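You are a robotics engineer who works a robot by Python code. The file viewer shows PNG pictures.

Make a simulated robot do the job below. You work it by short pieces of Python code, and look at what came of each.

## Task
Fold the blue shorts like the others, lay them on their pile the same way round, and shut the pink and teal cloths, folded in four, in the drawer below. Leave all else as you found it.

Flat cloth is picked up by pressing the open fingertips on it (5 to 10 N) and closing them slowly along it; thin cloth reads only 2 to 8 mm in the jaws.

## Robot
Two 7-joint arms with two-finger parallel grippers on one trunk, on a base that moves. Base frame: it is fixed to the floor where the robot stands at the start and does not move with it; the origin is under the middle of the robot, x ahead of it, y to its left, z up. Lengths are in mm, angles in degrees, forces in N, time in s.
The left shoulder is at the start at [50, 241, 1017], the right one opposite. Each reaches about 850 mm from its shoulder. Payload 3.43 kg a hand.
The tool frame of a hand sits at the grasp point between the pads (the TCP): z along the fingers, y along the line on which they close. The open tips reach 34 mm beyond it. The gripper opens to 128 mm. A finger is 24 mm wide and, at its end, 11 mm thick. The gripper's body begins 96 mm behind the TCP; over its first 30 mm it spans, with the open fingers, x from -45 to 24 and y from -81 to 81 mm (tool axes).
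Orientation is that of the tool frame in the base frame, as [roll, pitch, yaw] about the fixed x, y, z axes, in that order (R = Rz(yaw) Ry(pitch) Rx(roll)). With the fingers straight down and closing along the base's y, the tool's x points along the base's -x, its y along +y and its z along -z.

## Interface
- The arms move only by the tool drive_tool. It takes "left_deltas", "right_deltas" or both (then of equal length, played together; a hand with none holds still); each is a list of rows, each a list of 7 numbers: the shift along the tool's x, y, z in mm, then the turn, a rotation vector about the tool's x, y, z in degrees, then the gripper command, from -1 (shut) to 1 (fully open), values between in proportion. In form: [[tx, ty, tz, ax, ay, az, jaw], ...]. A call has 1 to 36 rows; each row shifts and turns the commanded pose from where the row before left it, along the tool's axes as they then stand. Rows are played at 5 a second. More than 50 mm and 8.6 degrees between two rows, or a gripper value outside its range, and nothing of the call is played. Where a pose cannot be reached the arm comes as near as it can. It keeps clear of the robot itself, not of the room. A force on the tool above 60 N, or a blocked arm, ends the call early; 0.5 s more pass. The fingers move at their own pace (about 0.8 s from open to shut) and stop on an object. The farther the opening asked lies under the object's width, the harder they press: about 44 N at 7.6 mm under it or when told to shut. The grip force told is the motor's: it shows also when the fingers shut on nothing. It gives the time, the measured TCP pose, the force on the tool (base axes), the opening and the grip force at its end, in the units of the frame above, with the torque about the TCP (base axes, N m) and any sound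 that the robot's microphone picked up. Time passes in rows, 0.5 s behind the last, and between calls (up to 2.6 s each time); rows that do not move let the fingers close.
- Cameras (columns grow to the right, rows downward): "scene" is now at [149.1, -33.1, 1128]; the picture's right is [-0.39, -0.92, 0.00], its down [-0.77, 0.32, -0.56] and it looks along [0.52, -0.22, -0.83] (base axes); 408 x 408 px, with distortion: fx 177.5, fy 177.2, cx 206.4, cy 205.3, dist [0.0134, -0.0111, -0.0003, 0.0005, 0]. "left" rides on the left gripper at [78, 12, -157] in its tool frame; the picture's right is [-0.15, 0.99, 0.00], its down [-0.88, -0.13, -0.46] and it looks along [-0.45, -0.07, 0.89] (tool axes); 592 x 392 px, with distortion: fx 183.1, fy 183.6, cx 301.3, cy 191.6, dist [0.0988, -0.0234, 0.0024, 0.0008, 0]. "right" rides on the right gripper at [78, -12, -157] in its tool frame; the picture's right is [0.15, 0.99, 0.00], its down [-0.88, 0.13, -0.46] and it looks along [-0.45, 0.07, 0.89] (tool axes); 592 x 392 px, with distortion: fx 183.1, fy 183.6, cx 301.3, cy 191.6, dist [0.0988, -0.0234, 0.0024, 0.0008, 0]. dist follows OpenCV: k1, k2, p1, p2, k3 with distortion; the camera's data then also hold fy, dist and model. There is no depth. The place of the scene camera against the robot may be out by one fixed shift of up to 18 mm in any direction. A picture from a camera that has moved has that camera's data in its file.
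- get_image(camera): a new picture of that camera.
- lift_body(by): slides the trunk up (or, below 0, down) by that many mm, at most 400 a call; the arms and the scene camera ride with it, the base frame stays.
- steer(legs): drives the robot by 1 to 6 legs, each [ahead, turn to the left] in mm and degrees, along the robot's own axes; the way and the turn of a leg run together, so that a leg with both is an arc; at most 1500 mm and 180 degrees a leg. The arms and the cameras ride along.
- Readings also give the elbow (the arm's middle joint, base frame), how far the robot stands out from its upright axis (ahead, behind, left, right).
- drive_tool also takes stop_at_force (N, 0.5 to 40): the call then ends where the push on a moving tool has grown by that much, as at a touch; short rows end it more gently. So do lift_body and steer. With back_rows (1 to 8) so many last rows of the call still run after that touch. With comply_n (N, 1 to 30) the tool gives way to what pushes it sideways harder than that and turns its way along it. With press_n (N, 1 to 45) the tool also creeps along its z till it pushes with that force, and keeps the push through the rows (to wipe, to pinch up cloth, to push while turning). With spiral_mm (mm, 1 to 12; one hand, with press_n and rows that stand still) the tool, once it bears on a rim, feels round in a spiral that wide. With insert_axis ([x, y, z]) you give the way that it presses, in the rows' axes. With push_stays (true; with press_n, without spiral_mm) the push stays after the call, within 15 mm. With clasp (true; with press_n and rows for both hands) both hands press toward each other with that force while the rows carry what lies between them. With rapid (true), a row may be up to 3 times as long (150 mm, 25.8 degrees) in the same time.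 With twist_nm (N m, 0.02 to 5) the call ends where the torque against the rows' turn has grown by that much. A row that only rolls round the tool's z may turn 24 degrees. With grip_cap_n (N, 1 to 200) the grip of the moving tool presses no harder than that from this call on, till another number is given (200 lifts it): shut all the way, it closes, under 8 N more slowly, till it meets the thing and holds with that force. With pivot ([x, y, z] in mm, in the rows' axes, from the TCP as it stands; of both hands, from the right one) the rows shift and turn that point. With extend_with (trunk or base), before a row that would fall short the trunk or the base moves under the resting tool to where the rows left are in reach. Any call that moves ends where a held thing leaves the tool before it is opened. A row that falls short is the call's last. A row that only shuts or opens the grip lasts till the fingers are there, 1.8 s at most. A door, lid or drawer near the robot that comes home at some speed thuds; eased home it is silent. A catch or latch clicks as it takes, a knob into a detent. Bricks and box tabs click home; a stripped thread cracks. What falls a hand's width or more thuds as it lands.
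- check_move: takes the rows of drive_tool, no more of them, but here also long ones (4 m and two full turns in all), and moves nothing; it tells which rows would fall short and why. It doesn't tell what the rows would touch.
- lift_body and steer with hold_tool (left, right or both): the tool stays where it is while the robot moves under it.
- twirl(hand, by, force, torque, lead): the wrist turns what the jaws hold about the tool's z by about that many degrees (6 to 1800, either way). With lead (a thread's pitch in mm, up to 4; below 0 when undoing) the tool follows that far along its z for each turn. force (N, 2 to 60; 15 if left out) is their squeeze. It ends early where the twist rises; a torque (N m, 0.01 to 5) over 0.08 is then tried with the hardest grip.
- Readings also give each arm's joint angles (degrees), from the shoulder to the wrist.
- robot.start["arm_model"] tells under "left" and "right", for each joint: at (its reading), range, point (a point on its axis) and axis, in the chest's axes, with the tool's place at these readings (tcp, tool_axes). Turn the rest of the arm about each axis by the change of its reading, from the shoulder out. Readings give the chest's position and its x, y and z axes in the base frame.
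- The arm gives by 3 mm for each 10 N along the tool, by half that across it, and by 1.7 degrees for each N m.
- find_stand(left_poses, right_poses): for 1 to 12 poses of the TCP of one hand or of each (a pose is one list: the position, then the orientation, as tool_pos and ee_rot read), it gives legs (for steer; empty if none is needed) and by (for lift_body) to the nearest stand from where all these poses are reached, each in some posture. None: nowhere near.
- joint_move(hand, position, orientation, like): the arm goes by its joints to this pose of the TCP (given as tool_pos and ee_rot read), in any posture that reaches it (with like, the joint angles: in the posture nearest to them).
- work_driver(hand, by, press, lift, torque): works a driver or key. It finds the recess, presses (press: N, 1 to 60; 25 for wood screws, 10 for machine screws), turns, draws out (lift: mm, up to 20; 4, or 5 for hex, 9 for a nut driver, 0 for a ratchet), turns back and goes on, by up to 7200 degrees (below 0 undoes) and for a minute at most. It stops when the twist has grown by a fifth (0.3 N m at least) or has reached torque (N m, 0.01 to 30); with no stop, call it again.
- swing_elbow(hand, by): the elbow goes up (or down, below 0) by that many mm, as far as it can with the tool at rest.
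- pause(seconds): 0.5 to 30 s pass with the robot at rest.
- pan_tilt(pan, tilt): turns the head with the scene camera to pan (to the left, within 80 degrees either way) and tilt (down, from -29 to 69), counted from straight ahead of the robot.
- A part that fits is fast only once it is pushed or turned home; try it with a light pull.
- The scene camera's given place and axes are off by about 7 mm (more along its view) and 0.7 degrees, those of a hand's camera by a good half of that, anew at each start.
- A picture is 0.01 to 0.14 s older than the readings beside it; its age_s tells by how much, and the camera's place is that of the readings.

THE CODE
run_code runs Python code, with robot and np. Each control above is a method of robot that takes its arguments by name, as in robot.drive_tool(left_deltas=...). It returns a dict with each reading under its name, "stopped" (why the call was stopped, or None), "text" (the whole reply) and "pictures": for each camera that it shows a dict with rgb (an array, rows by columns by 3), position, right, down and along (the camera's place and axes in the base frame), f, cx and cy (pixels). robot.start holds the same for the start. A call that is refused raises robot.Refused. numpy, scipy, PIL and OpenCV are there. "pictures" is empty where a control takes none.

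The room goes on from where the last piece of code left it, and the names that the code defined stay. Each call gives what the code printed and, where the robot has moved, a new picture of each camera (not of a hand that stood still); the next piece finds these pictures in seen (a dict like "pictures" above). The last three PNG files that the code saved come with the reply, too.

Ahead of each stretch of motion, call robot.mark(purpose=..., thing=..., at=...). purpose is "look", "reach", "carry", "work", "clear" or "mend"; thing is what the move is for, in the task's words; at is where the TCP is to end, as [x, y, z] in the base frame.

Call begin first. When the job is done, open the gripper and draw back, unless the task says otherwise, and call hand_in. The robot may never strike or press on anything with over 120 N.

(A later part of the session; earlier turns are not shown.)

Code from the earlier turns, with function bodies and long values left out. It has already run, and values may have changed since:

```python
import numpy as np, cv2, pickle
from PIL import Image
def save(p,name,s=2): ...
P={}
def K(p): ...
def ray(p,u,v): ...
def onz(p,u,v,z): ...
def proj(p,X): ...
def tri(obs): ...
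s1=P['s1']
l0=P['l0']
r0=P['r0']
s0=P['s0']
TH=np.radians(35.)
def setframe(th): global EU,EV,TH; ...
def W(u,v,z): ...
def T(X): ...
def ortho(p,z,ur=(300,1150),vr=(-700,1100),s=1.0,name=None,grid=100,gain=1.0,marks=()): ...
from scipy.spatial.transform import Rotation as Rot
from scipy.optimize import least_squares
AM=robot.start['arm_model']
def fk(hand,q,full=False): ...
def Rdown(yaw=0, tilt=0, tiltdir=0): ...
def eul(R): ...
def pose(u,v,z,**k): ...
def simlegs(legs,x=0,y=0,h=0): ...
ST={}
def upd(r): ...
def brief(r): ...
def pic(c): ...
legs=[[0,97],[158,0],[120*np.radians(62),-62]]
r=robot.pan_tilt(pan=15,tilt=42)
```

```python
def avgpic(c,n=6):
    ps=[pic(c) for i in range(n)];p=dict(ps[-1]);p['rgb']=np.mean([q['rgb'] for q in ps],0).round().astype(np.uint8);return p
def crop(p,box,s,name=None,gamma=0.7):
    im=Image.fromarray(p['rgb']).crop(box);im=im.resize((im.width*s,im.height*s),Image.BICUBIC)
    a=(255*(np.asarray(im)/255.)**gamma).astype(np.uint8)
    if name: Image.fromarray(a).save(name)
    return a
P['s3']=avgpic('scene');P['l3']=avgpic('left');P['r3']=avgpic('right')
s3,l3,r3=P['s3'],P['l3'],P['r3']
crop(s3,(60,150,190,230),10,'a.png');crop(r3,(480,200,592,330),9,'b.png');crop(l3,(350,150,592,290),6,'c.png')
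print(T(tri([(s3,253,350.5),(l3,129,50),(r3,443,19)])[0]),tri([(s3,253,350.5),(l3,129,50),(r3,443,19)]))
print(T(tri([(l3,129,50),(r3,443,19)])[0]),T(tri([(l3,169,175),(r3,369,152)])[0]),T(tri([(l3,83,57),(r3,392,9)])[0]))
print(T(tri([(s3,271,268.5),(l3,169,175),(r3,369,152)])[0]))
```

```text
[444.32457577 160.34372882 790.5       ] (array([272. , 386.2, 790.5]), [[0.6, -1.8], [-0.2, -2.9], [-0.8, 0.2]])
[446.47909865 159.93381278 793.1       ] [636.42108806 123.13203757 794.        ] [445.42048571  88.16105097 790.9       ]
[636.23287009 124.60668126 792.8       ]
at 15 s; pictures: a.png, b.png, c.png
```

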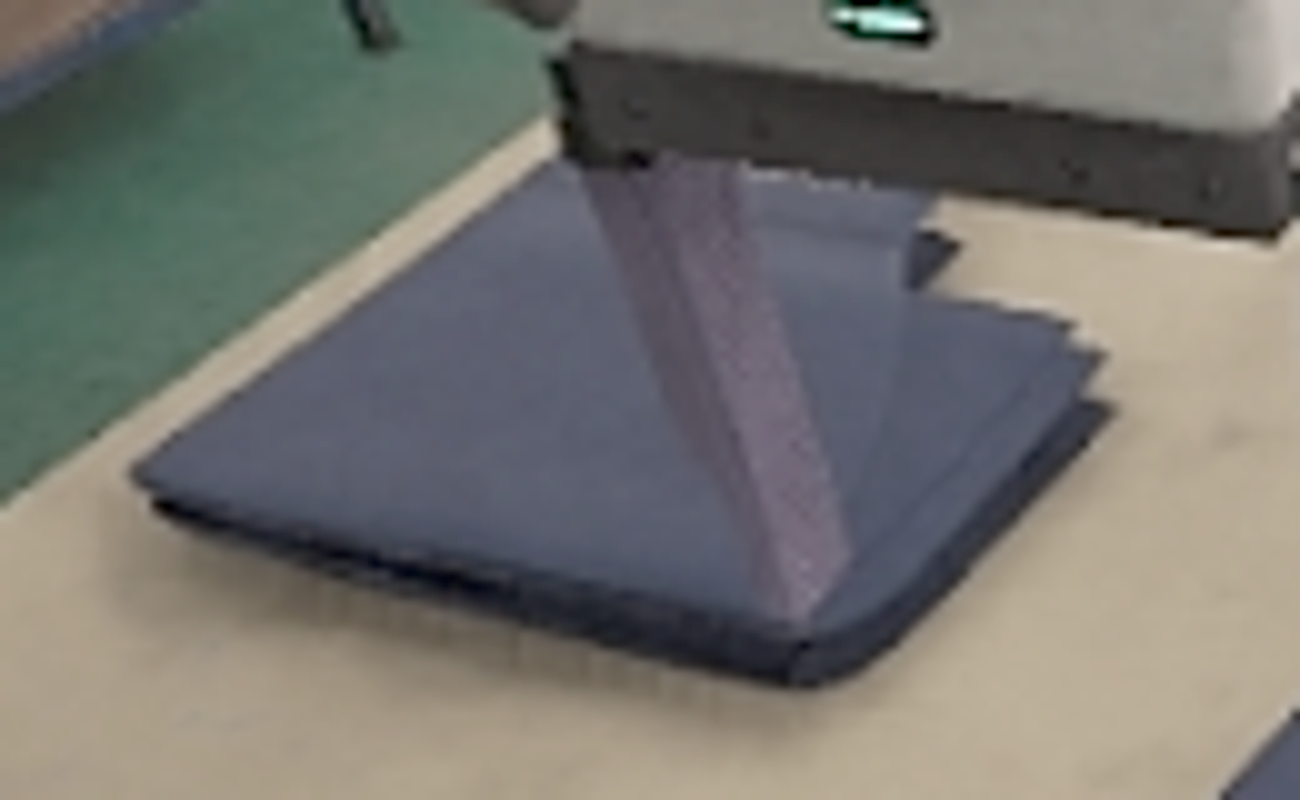

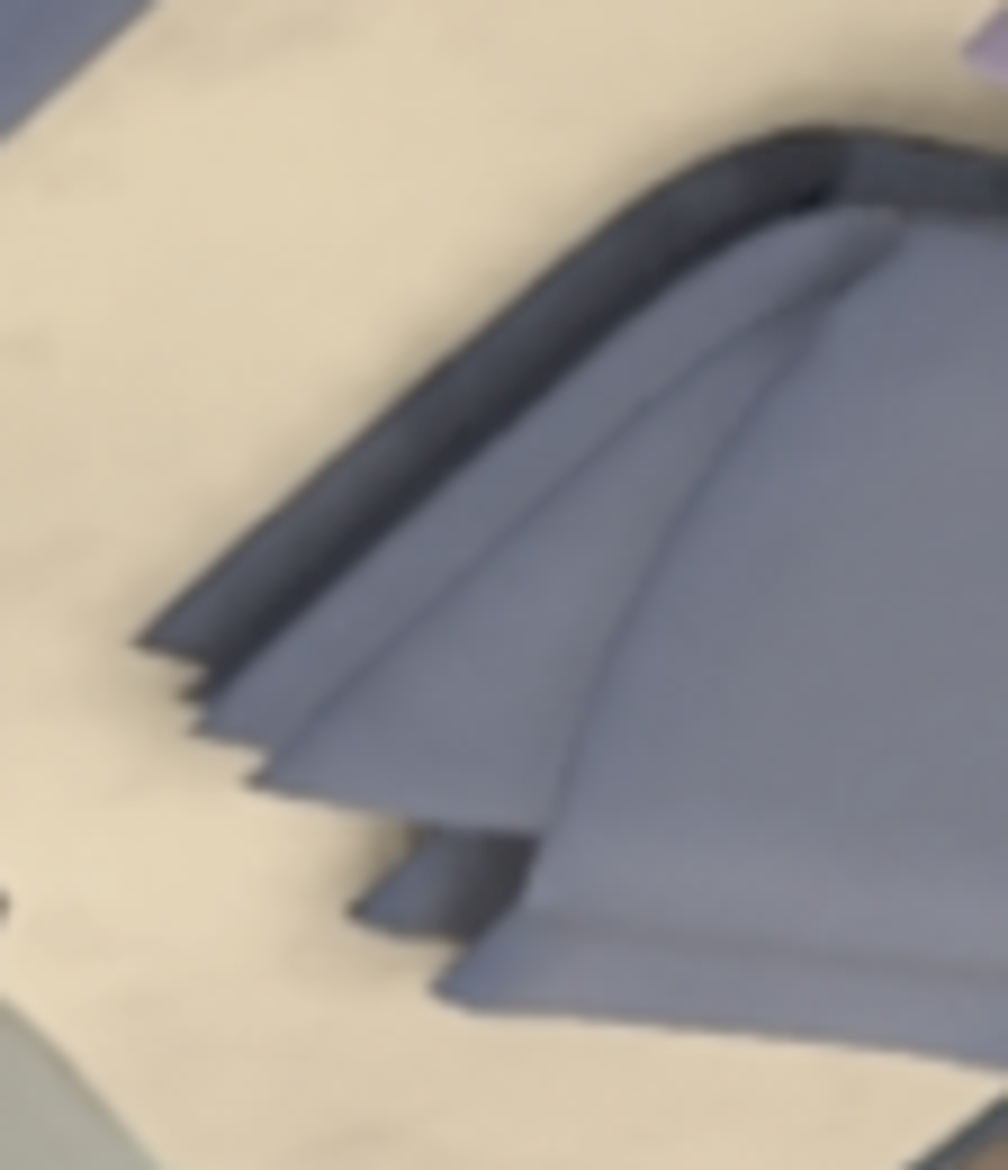

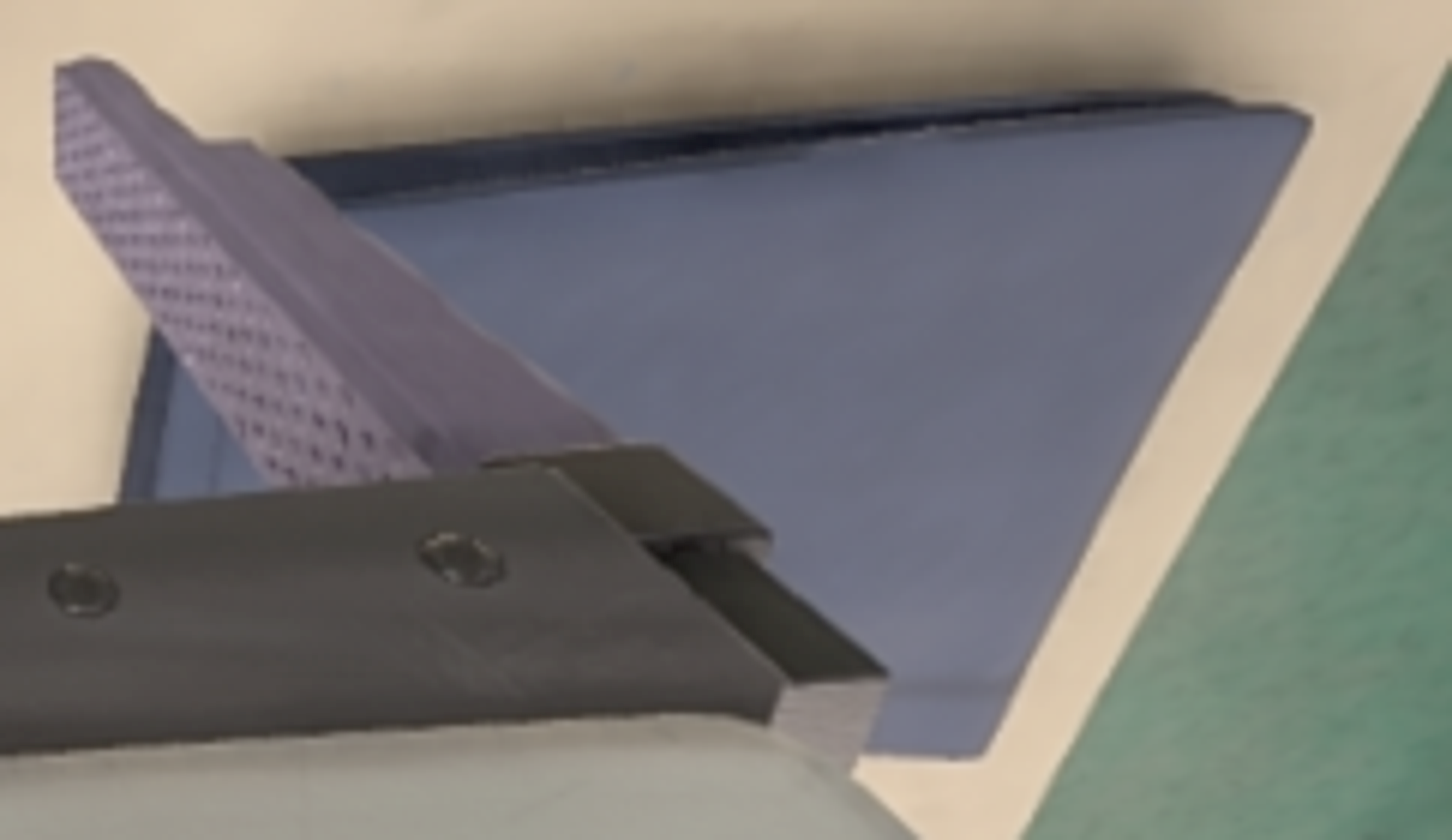

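```python
def tt(obs):
    X,e=tri(obs);return T(X).round(1),e
print('near-left top',tt([(s3,73,197),(l3,568.3,170)]))
print('near-left low',tt([(s3,75,200.5),(l3,555,167)]))
print('near-right top',tt([(s3,140,213),(r3,580,224)]))
print('waist corner top',tt([(s3,153.5,170),(r3,528,310)]))
print('waist corner low',tt([(s3,156,174.3),(r3,518.5,301.5)]))
print('hem top',tt([(s3,167.5,182.5),(r3,507,287)]))
print('hem 2',tt([(s3,171,185.3),(r3,501,281.5)]))
print('hem low',tt([(s3,171.8,191),(r3,495,271.5)]))
a=ortho(s3,792,ur=(300,1150),vr=(-300,1100),name='a.png')
b=ortho(r3,792,ur=(300,1150),vr=(-700,900),name='b.png')
c=ortho(l3,792,ur=(300,1150),vr=(-500,1100),name='c.png')
```

```text
near-left top (array([729.7, 868.3, 806.4]), [[3.1, 1.3], [10.6, -0.6]])
near-left low (array([727.5, 863.2, 791.8]), [[3.5, 1.2], [11.2, -1.3]])
near-right top (array([718.9, 580.7, 807.1]), [[0.0, 0.7], [0.8, 1.3]])
waist corner top (array([1003.2,  679.1,  801.1]), [[0.0, 1.0], [1.2, 2.1]])
waist corner low (array([995.5, 665.4, 784. ]), [[0.0, 1.0], [1.1, 2.0]])
hem top (array([927.4, 571.1, 800.5]), [[0.0, 0.7], [0.8, 1.4]])
hem 2 (array([913.3, 548.4, 799.1]), [[0.0, 0.8], [0.8, 1.5]])
hem low (array([898.7, 540.8, 781.4]), [[0.0, 0.6], [0.6, 1.1]])
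at 15 s; pictures: a.png, b.png, c.png
```

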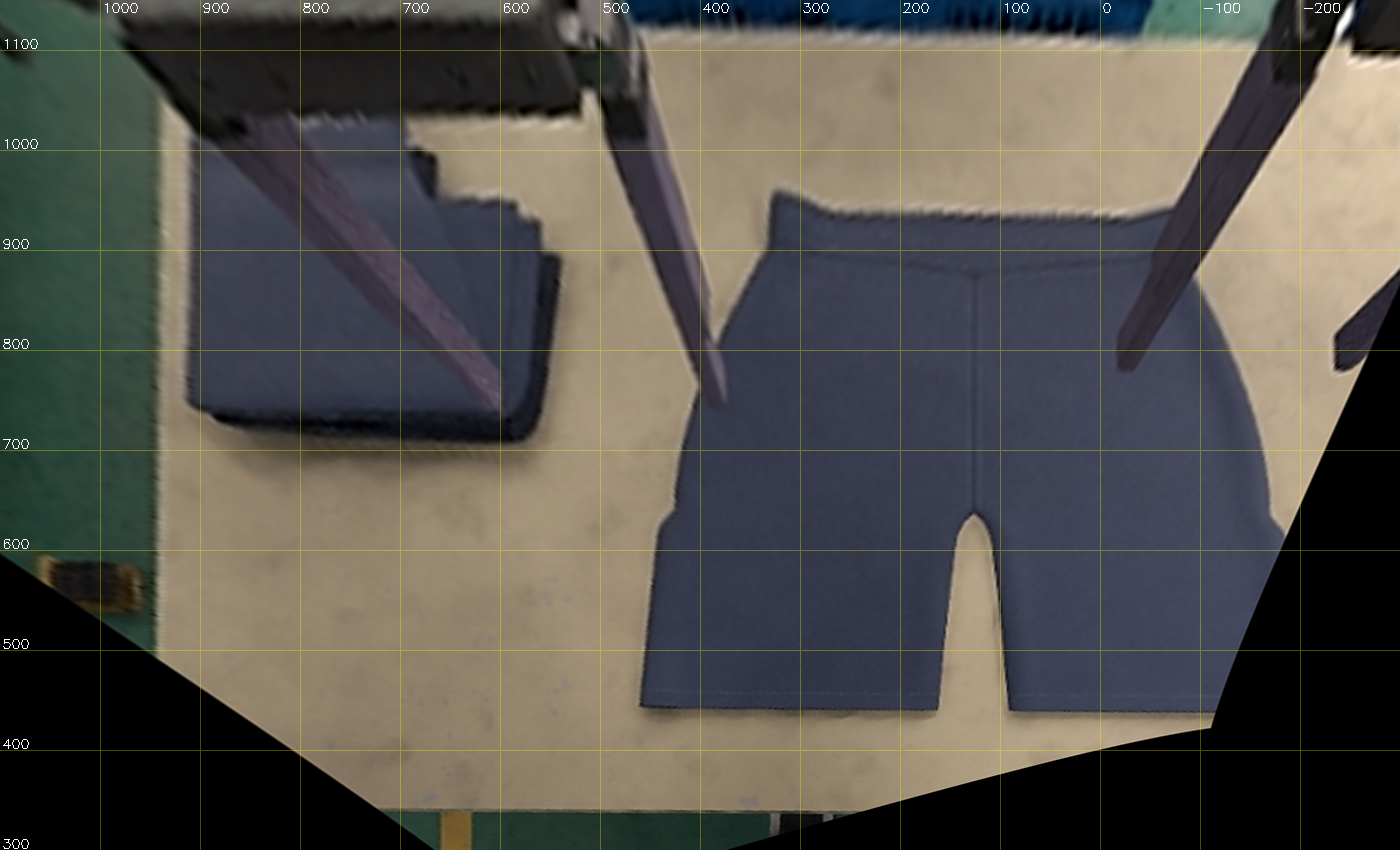

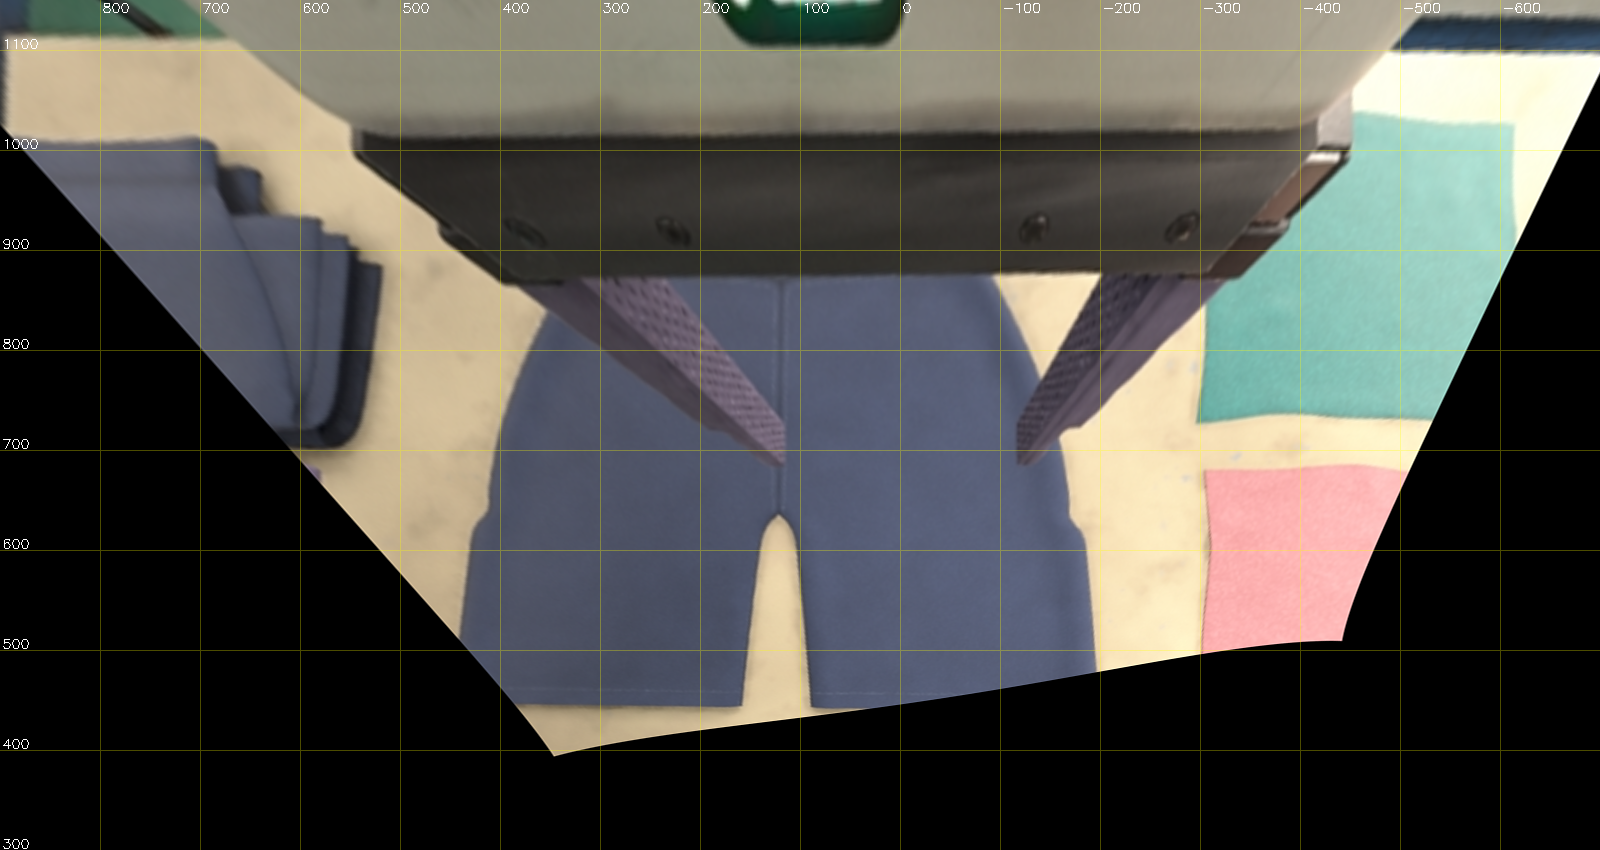

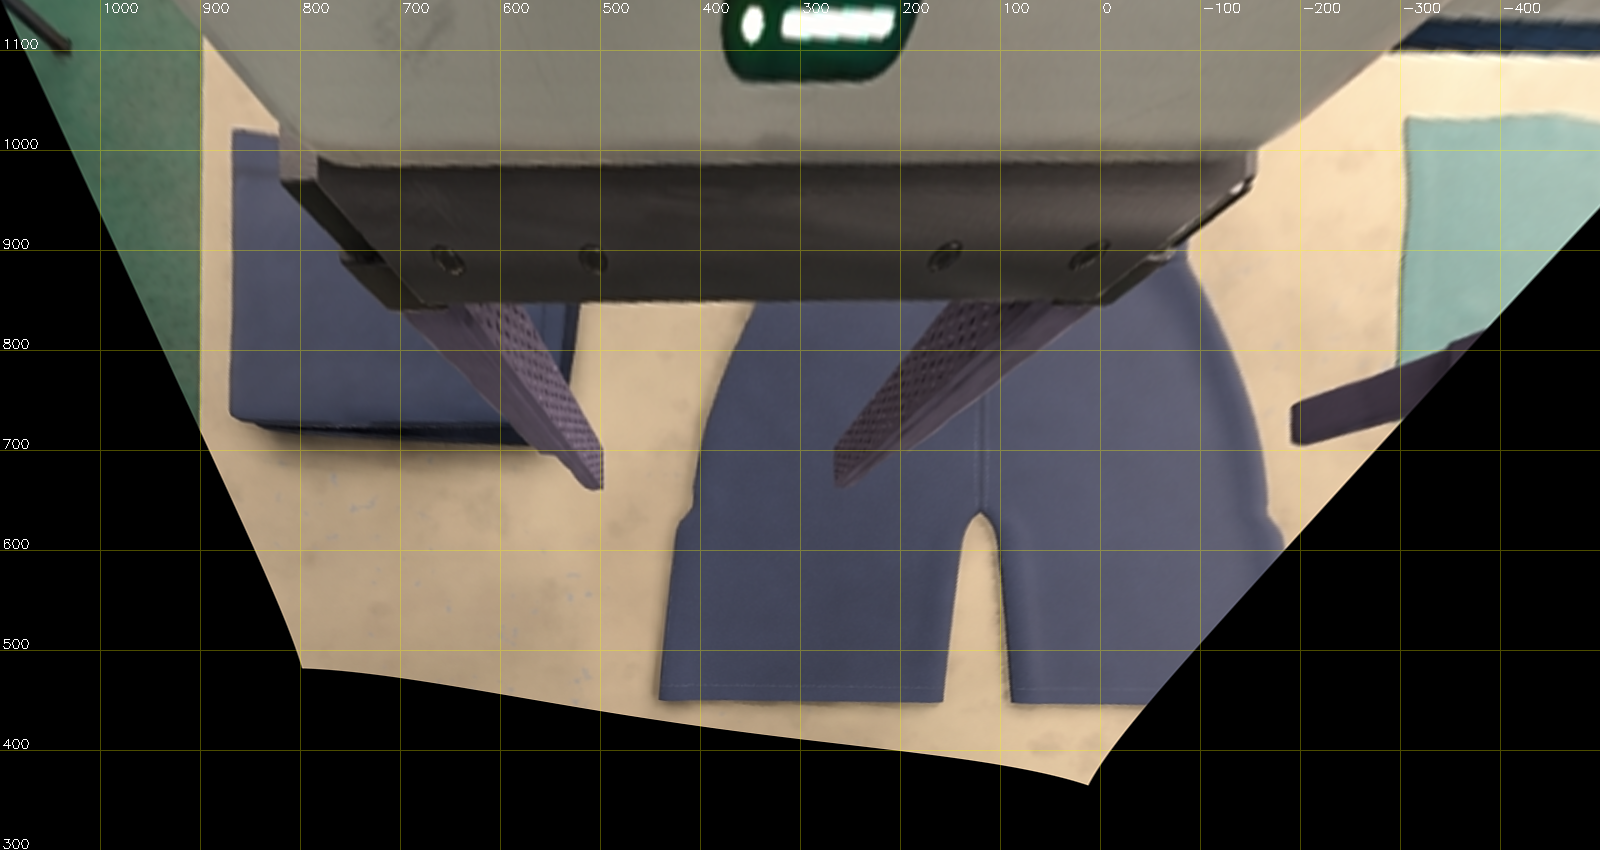

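```python
def q3(x,y): return ((x+.5)/3-.5,(y+.5)/3-.5)
OBS={
'A':dict(s0=q3(274,584),s1=q3(797,725),s2=q3(1219,1013),r0=q3(1551,594)),
'B':dict(s1=q3(448,724),s2=q3(752,781),s3=q3(870,1090),l0=q3(1292,54),l3=(83,57),r3=(392,9)),
'C':dict(s1=q3(361,723),s2=q3(679,742),s3=q3(759,1053),l3=(129,50),r3=(443,19)),
'D':dict(s1=q3(10,716),s3=q3(377,920),l3=(321,21)),
'X':dict(s1=q3(457,585),s2=q3(793,648),s3=q3(815,806),l3=(169.5,175),r3=(369,152),l0=q3(1585,416)),
'tE':dict(s0=q3(438,541),s1=q3(953,804),l0=q3(521,608),r0=q3(1295,562)),
'tF':dict(s0=q3(211,406),s1=q3(840,565),r3=(133,139)),
'tG':dict(s0=q3(174,394),r3=(146,166)),
'tH':dict(s0=q3(32,306),l3=(84,320),s3=q3(1160,611)),
'tI':dict(s0=q3(637,367),l0=q3(250,888)),
'tJ':dict(s0=q3(711,333),l0=q3(138,935)),
'tK':dict(s0=q3(401,274),s1=q3(1062,545)),
'tL':dict(s0=q3(251,218),s1=q3(953,447)),
'tM':dict(s0=q3(435,284),s1=q3(1097,567)),
'h1':dict(r0=q3(1072,408),s0=q3(564,636),l0=q3(497,484),s1=q3(990,990)),
'h2':dict(r0=q3(908,488),s0=q3(630,556),l0=q3(408,588),s1=q3(1150,990)),
'p1':dict(s3=(72.7,196.6),l3=(568,169.5)),
'p2':dict(s3=(171.2,190.5),r3=(494.5,271)),
'p3':dict(s3=(155.6,173.8),r3=(518,301)),
}
HD={'s0':0,'s1':0,'s2':0,'s3':35.3}
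def corr(p,c,x,hd):
    q=dict(p);B=np.array([p['right'],p['down'],p['along']]).T
    U,_,Vt=np.linalg.svd(B);B=U@Vt
    i={'s':0,'l':6,'r':12}[c]
    B2=B@Rot.from_rotvec(np.radians(x[i+3:i+6])).as_matrix()
    pos=np.array(p['position'])+B@x[i:i+3]
    if c=='s': pos=pos+Rot.from_euler('z',hd,degrees=True).apply(x[18:21])
    q.update(position=pos,right=B2[:,0],down=B2[:,1],along=B2[:,2]);return q
names=list(OBS)
X0=np.array([tri([(P[k],*uv) for k,uv in OBS[n].items()])[0] for n in names])
def res(z):
    x=z[:21];zt=z[21];Xs=z[22:].reshape(-1,3);out=[]
    C={k:corr(P[k],k[0],x,HD.get(k,0)) for k in P}
    for n,X in zip(names,Xs):
        for k,uv in OBS[n].items(): out+=list((proj(C[k],X)[0]-uv)/0.6)
        if n[0]=='t': out.append((X[2]-zt)/1.)
    sig=np.array([4,4,6,.45,.45,.45]+[2.3,2.3,3,.27,.27,.27]*2+[9,9,9])
    return np.r_[out,x/sig]
sol=least_squares(res,np.r_[np.zeros(21),785,X0.ravel()],loss='soft_l1')
CAL=sol.x[:21];print(CAL.round(2),sol.x[21],np.sqrt(np.mean(sol.fun**2)))
for n,X in zip(names,sol.x[22:].reshape(-1,3)): print(n,T(X).round(1))
def cal(p,c,hd=None): return corr(p,c[0],CAL,ST['robot x, y, heading'][2] if hd is None else hd)
ZT=sol.x[21]
ortho(cal(s3,'s'),ZT+5,ur=(300,1150),vr=(-300,1100),name='a.png')
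ortho(cal(s1,'s',0),ZT+5,ur=(300,1150),vr=(-700,700),name='b.png')
ortho(cal(r3,'r'),ZT+5,ur=(300,1150),vr=(-700,900),name='c.png');
```

```text
[ 5.500e-01 -3.580e+00  6.530e+00  2.200e-01  7.800e-01 -1.800e-01
  6.300e-01 -6.000e-02 -1.620e+00  2.100e-01 -1.000e-01  1.000e-02
 -5.000e-02  2.000e-02  4.400e-01 -1.200e-01 -0.000e+00  2.000e-01
  5.500e-01 -2.810e+00 -1.469e+01] 792.8639961071643 0.598287564197162
A [ 442.2 -193.   797.4]
B [445.5  89.7 793.6]
C [446.5 159.7 794.6]
D [450.4 441.1 798.9]
X [636.9 121.9 792.3]
tE [ 375.9 -289.2  792.9]
tF [ 678.4 -303.8  793.1]
tG [ 727.8 -294.6  792.8]
tH [1033.4 -309.   792.9]
tI [ 370.  -588.5  793.3]
tJ [ 337.6 -690.2  792.4]
tK [ 724.6 -596.9  792.8]
tL [1028.3 -608.3  792.9]
tM [ 674.4 -604.   792.8]
h1 [ 297.4 -335.9  659. ]
h2 [ 295.6 -459.3  659.5]
p1 [712.1 818.2 830.9]
p2 [886.6 518.6 793.2]
p3 [977.2 634.2 796.6]
at 15 s; pictures: a.png, b.png, c.png
```

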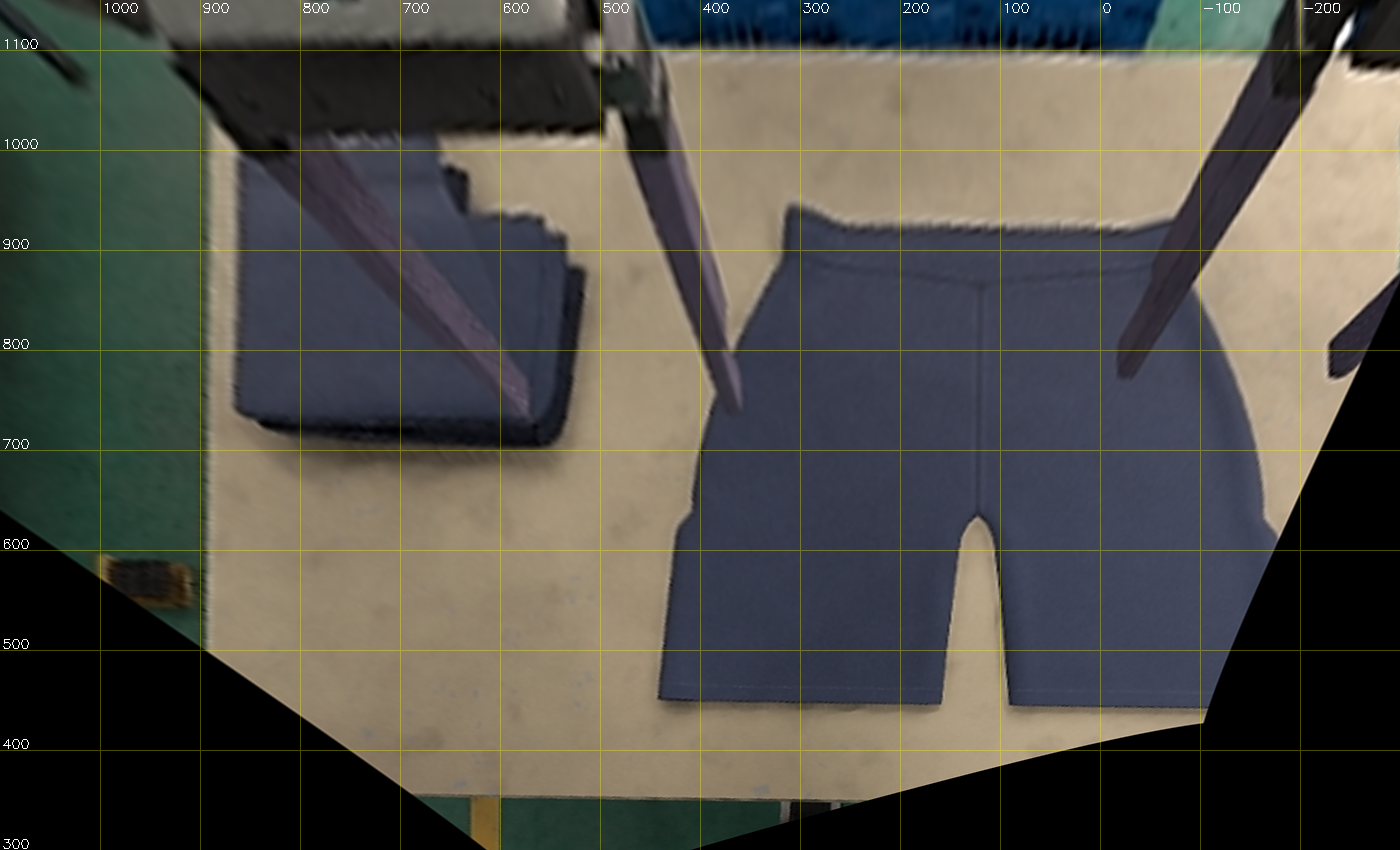

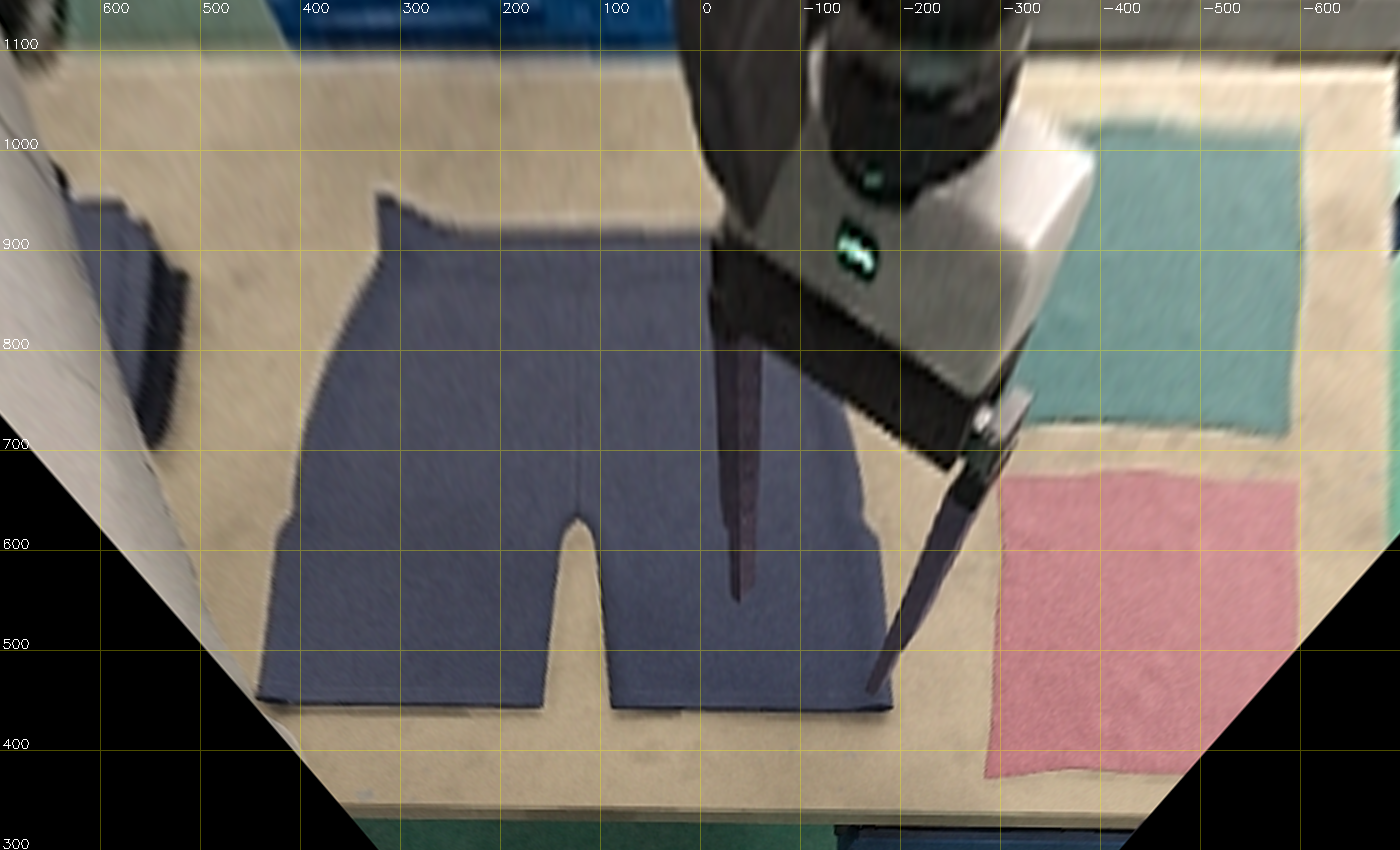

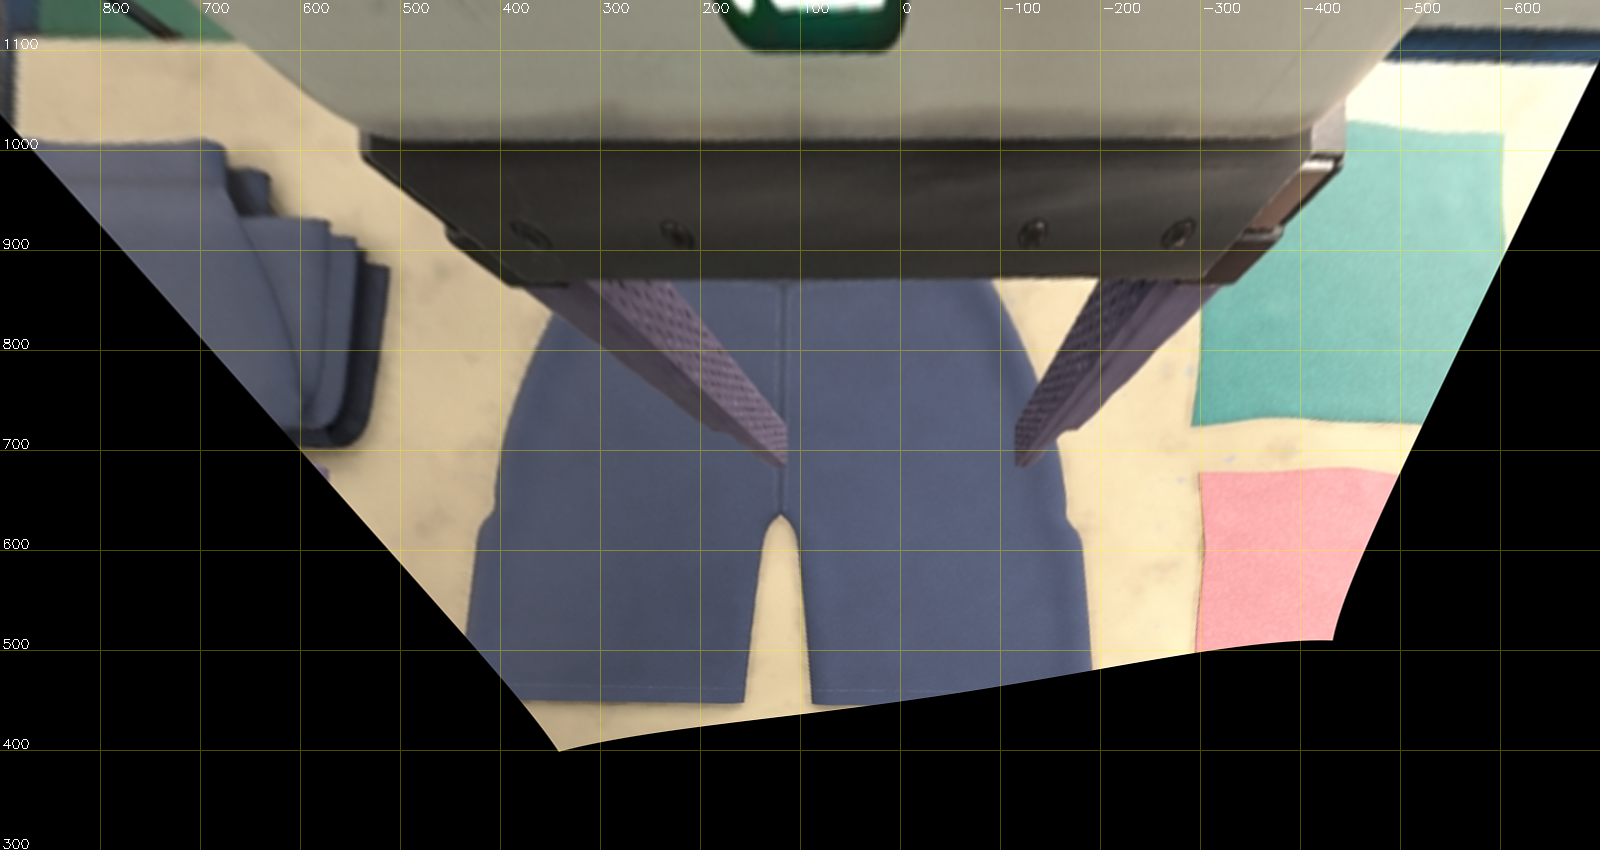

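```python
setframe(np.radians(34.3));ZT=792.
from scipy.spatial.transform import Slerp
def cur(h): return np.array(ST[h+'_tool_pos'],float),Rot.from_euler('xyz',ST[h+'_ee_rot'],degrees=True).as_matrix()
def Rz(a): return Rot.from_euler('z',a,degrees=True).as_matrix()
def Rh(yaw=0,tilt=0,roll=0):
    # yaw about vertical (table frame), tilt about closing axis (fingers toward the hand's forward), roll: fingers toward the hand's left
    return Rz(np.degrees(TH)+yaw)@Rot.from_euler('y',-tilt,degrees=True).as_matrix()@Rot.from_euler('x',roll,degrees=True).as_matrix()@np.diag([-1.,1,-1])
def tip(u,v,z,R,L=34): return (W(u,v,z)-R[:,2]*L,R)
def rows_from(start,poses,jaws):
    p,R=start;out=[]
    if np.isscalar(jaws): jaws=[jaws]*len(poses)
    for (p2,R2),j in zip(poses,jaws):
        out.append([float(x) for x in R.T@(p2-p)]+[float(x) for x in Rot.from_matrix(R.T@R2).as_rotvec(degrees=True)]+[float(j)]);p,R=p2,R2
    return out
def virt(ps,base):
    x,y,hd=ST['robot x, y, heading'];M=Rz(hd-(np.degrees(TH)+base[2]));o=W(base[0],base[1],0)
    return [(M@(p-o)+[x,y,0],M@R) for p,R in ps]
def chk(L=None,Rr=None,jl=-1,jr=-1):
    kw={}
    if L: kw['left_deltas']=rows_from(cur('left'),L,jl)
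    if Rr: kw['right_deltas']=rows_from(cur('right'),Rr,jr)
    return robot.check_move(**kw)
VC=130
def foldpose(s,u,rad,R,hk=0.62):
    ph=np.pi*s;return tip(u,VC+rad*np.cos(ph),ZT+8+hk*rad*np.sin(ph),R)
def trial(case,b0,b1,ss=0.5,tf=35,tn=0,yf=(0,0),yn=(0,0),uf=860,un=500):
    def seg(sa,sb):
        S=np.linspace(sa,sb,5)
        F=[foldpose(s,uf,180,Rh(yf[0]+(yf[1]-yf[0])*s,tf)) for s in S];N=[foldpose(s,un,295,Rh(yn[0]+(yn[1]-yn[0])*s,tn)) for s in S];return F,N
    F0,N0=seg(0,ss);F1,N1=seg(ss,1)
    Fs=virt(F0,b0);Ns=virt(N0,b0)
    for k in (1/3,2/3):
        b=np.array(b0)*(1-k)+np.array(b1)*k;Fs+=virt(F0[-1:],b);Ns+=virt(N0[-1:],b)
    Fs+=virt(F1,b1);Ns+=virt(N1,b1)
    r=chk(Ns,Fs) if case=='A' else chk(Fs,Ns)
    print(case,b0,b1,r['text'],'\n')
trial('B',(175,400,-20),(175,400,-62),ss=0.4)
trial('B',(175,350,-15),(175,350,-55),ss=0.4)
trial('A',(175,-90,55),(175,-90,15),ss=0.6)
trial('A',(175,-130,60),(175,-130,20),ss=0.6)
```

```text
B (175, 400, -20) (175, 400, -62) right hand would fall short: row 8, 9, 10, 11, 12 (row 8: the arm would meet the robot's body; short by 45.0 mm and 8.0 degrees; no clear posture reaches the last pose from here; it does with the base 100.0 mm ahead and 0.0 to the left; it does with the tool turned by [24.0, -18.0, 0.0] degrees about the base axes; with extend_with the robot looks for a place from which the rows are in reach) 

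B (175, 350, -15) (175, 350, -55) right hand would fall short: row 8, 9, 11, 12 (row 8: the arm would meet the robot's body; short by 36.0 mm and 5.0 degrees; another posture of the arm reaches the last pose; with extend_with the robot looks for a place from which the rows are in reach) 

A (175, -90, 55) (175, -90, 15) left hand would fall short: row 5, 6 (row 5: the arm would meet the robot's body; short by 37.0 mm and 0.0 degrees; another posture of the arm reaches the last pose; with extend_with the robot looks for a place from which the rows are in reach) 

A (175, -130, 60) (175, -130, 20) left hand would fall short: row 1, 2, 5, 6 (row 1: the arm is stretched; short by 32.0 mm and 6.0 degrees; another posture of the arm reaches the last pose; with extend_with the robot looks for a place from which the rows are in reach)
at 15 s; pictures: scene
```

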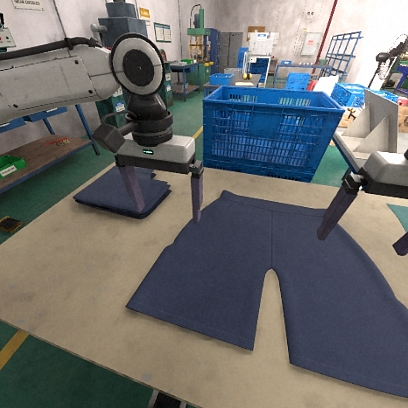

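```python
import time,itertools,re
def trial(case,b0,b1,ss=0.5,tf=35,tn=0,yf=(0,0),yn=(0,0),uf=860,un=500,v=True):
    def seg(sa,sb):
        S=np.linspace(sa,sb,5)
        F=[foldpose(s,uf,180,Rh(yf[0]+(yf[1]-yf[0])*s,tf)) for s in S];N=[foldpose(s,un,295,Rh(yn[0]+(yn[1]-yn[0])*s,tn)) for s in S];return F,N
    F0,N0=seg(0,ss);F1,N1=seg(ss,1)
    Fs=virt(F0,b0);Ns=virt(N0,b0)
    for k in (1/3,2/3):
        b=np.array(b0)*(1-k)+np.array(b1)*k;Fs+=virt(F0[-1:],b);Ns+=virt(N0[-1:],b)
    Fs+=virt(F1,b1);Ns+=virt(N1,b1)
    r=chk(Ns,Fs) if case=='A' else chk(Fs,Ns)
    t=' | '.join(re.findall(r'(\w+) hand would fall short: row ([\d, ]+)\(row \d+: ([^;]+); short by ([\d.]+)',r['text']).__repr__().split('), ('))
    if v: print(case,b0,b1,ss,tn,t if 'short' in r['text'] else r['text'])
    return r
t0=time.time()
for ss in (0.3,0.45):
  for b0,b1 in [((175,400,-20),(175,400,-62)),((175,380,-15),(175,380,-50)),((175,420,-20),(175,420,-55)),((175,330,-10),(175,330,-48))]:
    trial('B',b0,b1,ss=ss,yf=(0,-20),yn=(0,-20))
for ss in (0.5,0.7):
  for b0,b1 in [((175,-90,55),(175,-90,15)),((175,-130,55),(175,-130,20)),((175,-70,48),(175,-70,10))]:
    trial('A',b0,b1,ss=ss,yf=(20,0),yn=(20,0),tn=0)
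print(time.time()-t0)
```

```text
B (175, 400, -20) (175, 400, -62) 0.3 0 [('right', '7, 8, 9, 11, 12 ', "the arm would meet the robot's body", '15.0')]
B (175, 380, -15) (175, 380, -50) 0.3 0 [('right', '8, 9, 12 ', "the arm would meet the robot's body", '45.0')]
B (175, 420, -20) (175, 420, -55) 0.3 0 [('right', '8, 9, 11, 12 ', "the arm would meet the robot's body", '42.0')]
B (175, 330, -10) (175, 330, -48) 0.3 0 [('right', '7, 8, 9 ', "the arm would meet the robot's body", '6.0')]
B (175, 400, -20) (175, 400, -62) 0.45 0 [('right', '8, 9, 10, 11, 12 ', "the arm would meet the robot's body", '24.0')]
B (175, 380, -15) (175, 380, -50) 0.45 0 [('right', '12 ', 'joint 7 at its end (1 is at the shoulder)', '71.0')]
B (175, 420, -20) (175, 420, -55) 0.45 0 [('right', '10, 11, 12 ', 'joint 7 at its end (1 is at the shoulder)', '11.0')]
B (175, 330, -10) (175, 330, -48) 0.45 0 every row is in reach
A (175, -90, 55) (175, -90, 15) 0.5 0 every row is in reach
A (175, -130, 55) (175, -130, 20) 0.5 0 [('left', '1 ', 'the arm is stretched', '8.0')]
A (175, -70, 48) (175, -70, 10) 0.5 0 every row is in reach
A (175, -90, 55) (175, -90, 15) 0.7 0 [('left', '5, 6 ', "the arm would meet the robot's body", '123.0')]
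A (175, -130, 55) (175, -130, 20) 0.7 0 [('left', '1, 5, 6 ', 'the arm is stretched', '8.0')]
A (175, -70, 48) (175, -70, 10) 0.7 0 [('left', '5, 6 ', "the arm would meet the robot's body", '82.0')]
3.5014126300811768
at 15 s; pictures: scene
```

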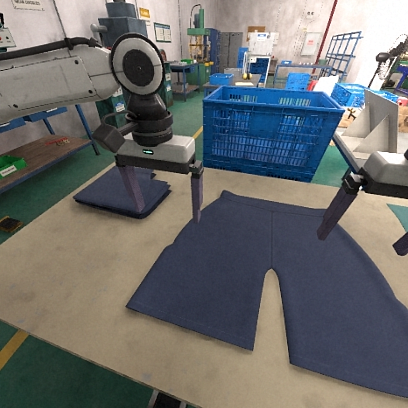

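```python
def pl(p): return [float(x) for x in p[0]]+[float(x) for x in eul(p[1])]
def fs(L=None,Rr=None,tag=''):
    kw={}
    if L: kw['left_poses']=[pl(p) for p in L]
    if Rr: kw['right_poses']=[pl(p) for p in Rr]
    r=robot.find_stand(**kw)
    print(tag,r['legs'],r['by'],simlegs(r['legs'],*ST['robot x, y, heading']) if r.get('legs') is not None else None)
for u in (800,850,880,900,920,940,960,980,1000):
    fs([tip(u,130,800,Rh(0,0))],None,'L%d'%u)
for u in (850,880,900,920,940,960,980):
    fs(None,[tip(u,330,800,Rh(0,0))],'R%d'%u)
fs([foldpose(1,860,180,Rh(-20,35))],[foldpose(1,500,295,Rh(-20,0))],'Bend')
fs([foldpose(0,860,180,Rh(0,35))],[foldpose(0,500,295,Rh(0,0))],'Bstart')
fs([foldpose(0,500,295,Rh(20,0))],[foldpose(0,860,180,Rh(20,35))],'Astart')
fs([foldpose(1,500,295,Rh(0,0))],[foldpose(1,860,180,Rh(0,35))],'Aend')
```

```text
L800 [[0.0, 45.0], [-106.1, 0.0], [0.0, -105.0]] 0.0 (array([ 98., 136.]), np.float64(-59.0))
L850 [[0.0, -90.0]] -200.0 (array([172., 213.]), np.float64(-89.0))
L880 [[0.0, -90.0]] -200.0 (array([172., 213.]), np.float64(-89.0))
L900 [[0.0, -90.0]] -200.0 (array([172., 213.]), np.float64(-89.0))
L920 [[0.0, -90.0]] -200.0 (array([172., 213.]), np.float64(-89.0))
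L940 [[0.0, -90.0]] -200.0 (array([172., 213.]), np.float64(-89.0))
L960 [[0.0, -90.0]] -200.0 (array([172., 213.]), np.float64(-89.0))
L980 None None None
L1000 None None None
R850 [[0.0, 90.0]] -200.0 (array([172., 213.]), np.float64(91.0))
R880 [[0.0, 90.0]] -200.0 (array([172., 213.]), np.float64(91.0))
R900 [[0.0, 90.0]] -200.0 (array([172., 213.]), np.float64(91.0))
R920 [[0.0, 90.0]] -200.0 (array([172., 213.]), np.float64(91.0))
R940 [[0.0, 90.0]] -200.0 (array([172., 213.]), np.float64(91.0))
R960 [[0.0, 90.0]] -200.0 (array([172., 213.]), np.float64(91.0))
R980 [[0.0, 53.1], [1125.0, 0.0], [0.0, -53.1]] 0.0 (array([ 831., 1124.]), np.float64(1.0))
Bend [[0.0, -90.0], [225.0, 0.0], [0.0, 75.0]] 0.0 (array([176., -12.]), np.float64(-14.0))
Bstart [[0.0, -90.0], [-150.0, 0.0], [0.0, 75.0]] 0.0 (array([169., 363.]), np.float64(-14.0))
Astart [[0.0, -90.0], [-75.0, 0.0], [0.0, 105.0]] 0.0 (array([170., 288.]), np.float64(16.0))
Aend [[0.0, -90.0], [225.0, 0.0], [0.0, 90.0]] -100.0 (array([176., -12.]), np.float64(1.0))
at 15 s; pictures: scene
```

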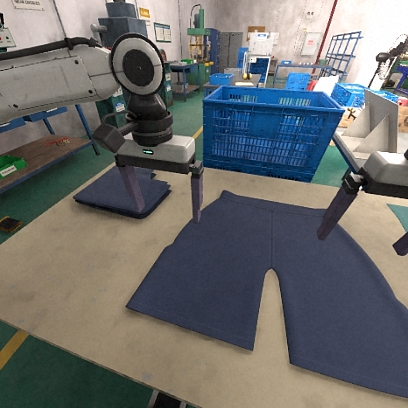

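```python
def probe(dx,dy,dh,dz,rad=585):
    x,y,hd=ST['robot x, y, heading'];o=np.array([x,y,0])+Rz(hd)@[dx,dy,0];M=Rz(hd+dh);cz=ST['chest position'][2]+dz
    out={}
    for h,sg in(('left',1),('right',-1)):
        ps=[]
        for a in(-5,40,95):
            d=np.array([np.cos(np.radians(a)),sg*np.sin(np.radians(a)),0])
            p=np.array([50,sg*241,cz])+d*(rad+236)
            R=Rz(sg*a)@Rot.from_euler('y',-90,degrees=True).as_matrix()@np.diag([-1.,1,-1])
            ps.append(pl((o+M@p,M@R)))
        out[h+'_poses']=ps
    r=robot.find_stand(**out)
    return None if r['legs'] is None else (simlegs(r['legs'],x,y,hd),r['by'])
for dz in(0,-100,-200,100):
    for dh in(0,-15,-30,-45,-60,-75,-90):
        print(dz,dh,probe(0,0,dh,dz))
```

```text
code13:11: UserWarning: Gimbal lock detected. Setting third angle to zero since it is not possible to uniquely determine all angles.
  ps.append(pl((o+M@p,M@R)))
0 0 None
0 -15 None
0 -30 None
0 -45 None
0 -60 None
0 -75 None
0 -90 None
-100 0 None
-100 -15 None
-100 -30 None
-100 -45 None
-100 -60 None
-100 -75 None
-100 -90 None
-200 0 None
-200 -15 None
-200 -30 None
-200 -45 None
-200 -60 None
-200 -75 None
-200 -90 None
100 0 None
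100 -15 None
100 -30 None
100 -45 None
100 -60 None
100 -75 None
100 -90 None
at 15 s; pictures: scene
```

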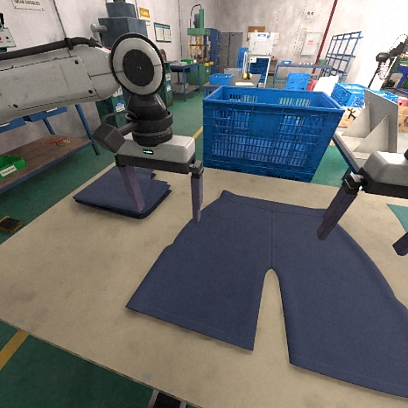

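```python
def probe(dx,dy,dh,dz,rad=585,angs=(0,40,80)):
    x,y,hd=ST['robot x, y, heading'];o=np.array([x,y,0])+Rz(hd)@[dx,dy,0];M=Rz(hd+dh);cz=ST['chest position'][2]+dz
    out={}
    for h,sg in(('left',1),('right',-1)):
        ps=[]
        for a in angs:
            d=np.array([np.cos(np.radians(a)),sg*np.sin(np.radians(a)),0])
            R=Rz(sg*a)@Rot.from_euler('y',-50,degrees=True).as_matrix()@np.diag([-1.,1,-1])
            p=np.array([50,sg*241,cz])+d*rad+R[:,2]*236
            ps.append(pl((o+M@p,M@R)))
        out[h+'_poses']=ps
    r=robot.find_stand(**out)
    return None if r['legs'] is None else (simlegs(r['legs'],x,y,hd),r['by'])
for rad in(600,580,560,540): print(rad,probe(0,0,0,0,rad))
for dz in(0,-100,100):
    for dh in(-15,-30,-45,-60,-75,-90):
        print(dz,dh,probe(0,0,dh,dz,560))
```

```text
600 None
580 None
560 ((array([172., 213.]), np.float64(1.0)), 0.0)
540 ((array([172., 213.]), np.float64(1.0)), 0.0)
0 -15 ((array([172., 213.]), np.float64(-14.0)), 0.0)
0 -30 None
0 -45 None
0 -60 None
0 -75 None
0 -90 None
-100 -15 ((array([172., 213.]), np.float64(-14.0)), 0.0)
-100 -30 None
-100 -45 None
-100 -60 None
-100 -75 None
-100 -90 ((array([174.,  63.]), np.float64(-89.0)), -200.0)
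100 -15 ((array([172., 213.]), np.float64(-14.0)), 100.0)
100 -30 None
100 -45 None
100 -60 None
100 -75 None
100 -90 None
at 15 s; pictures: scene
```

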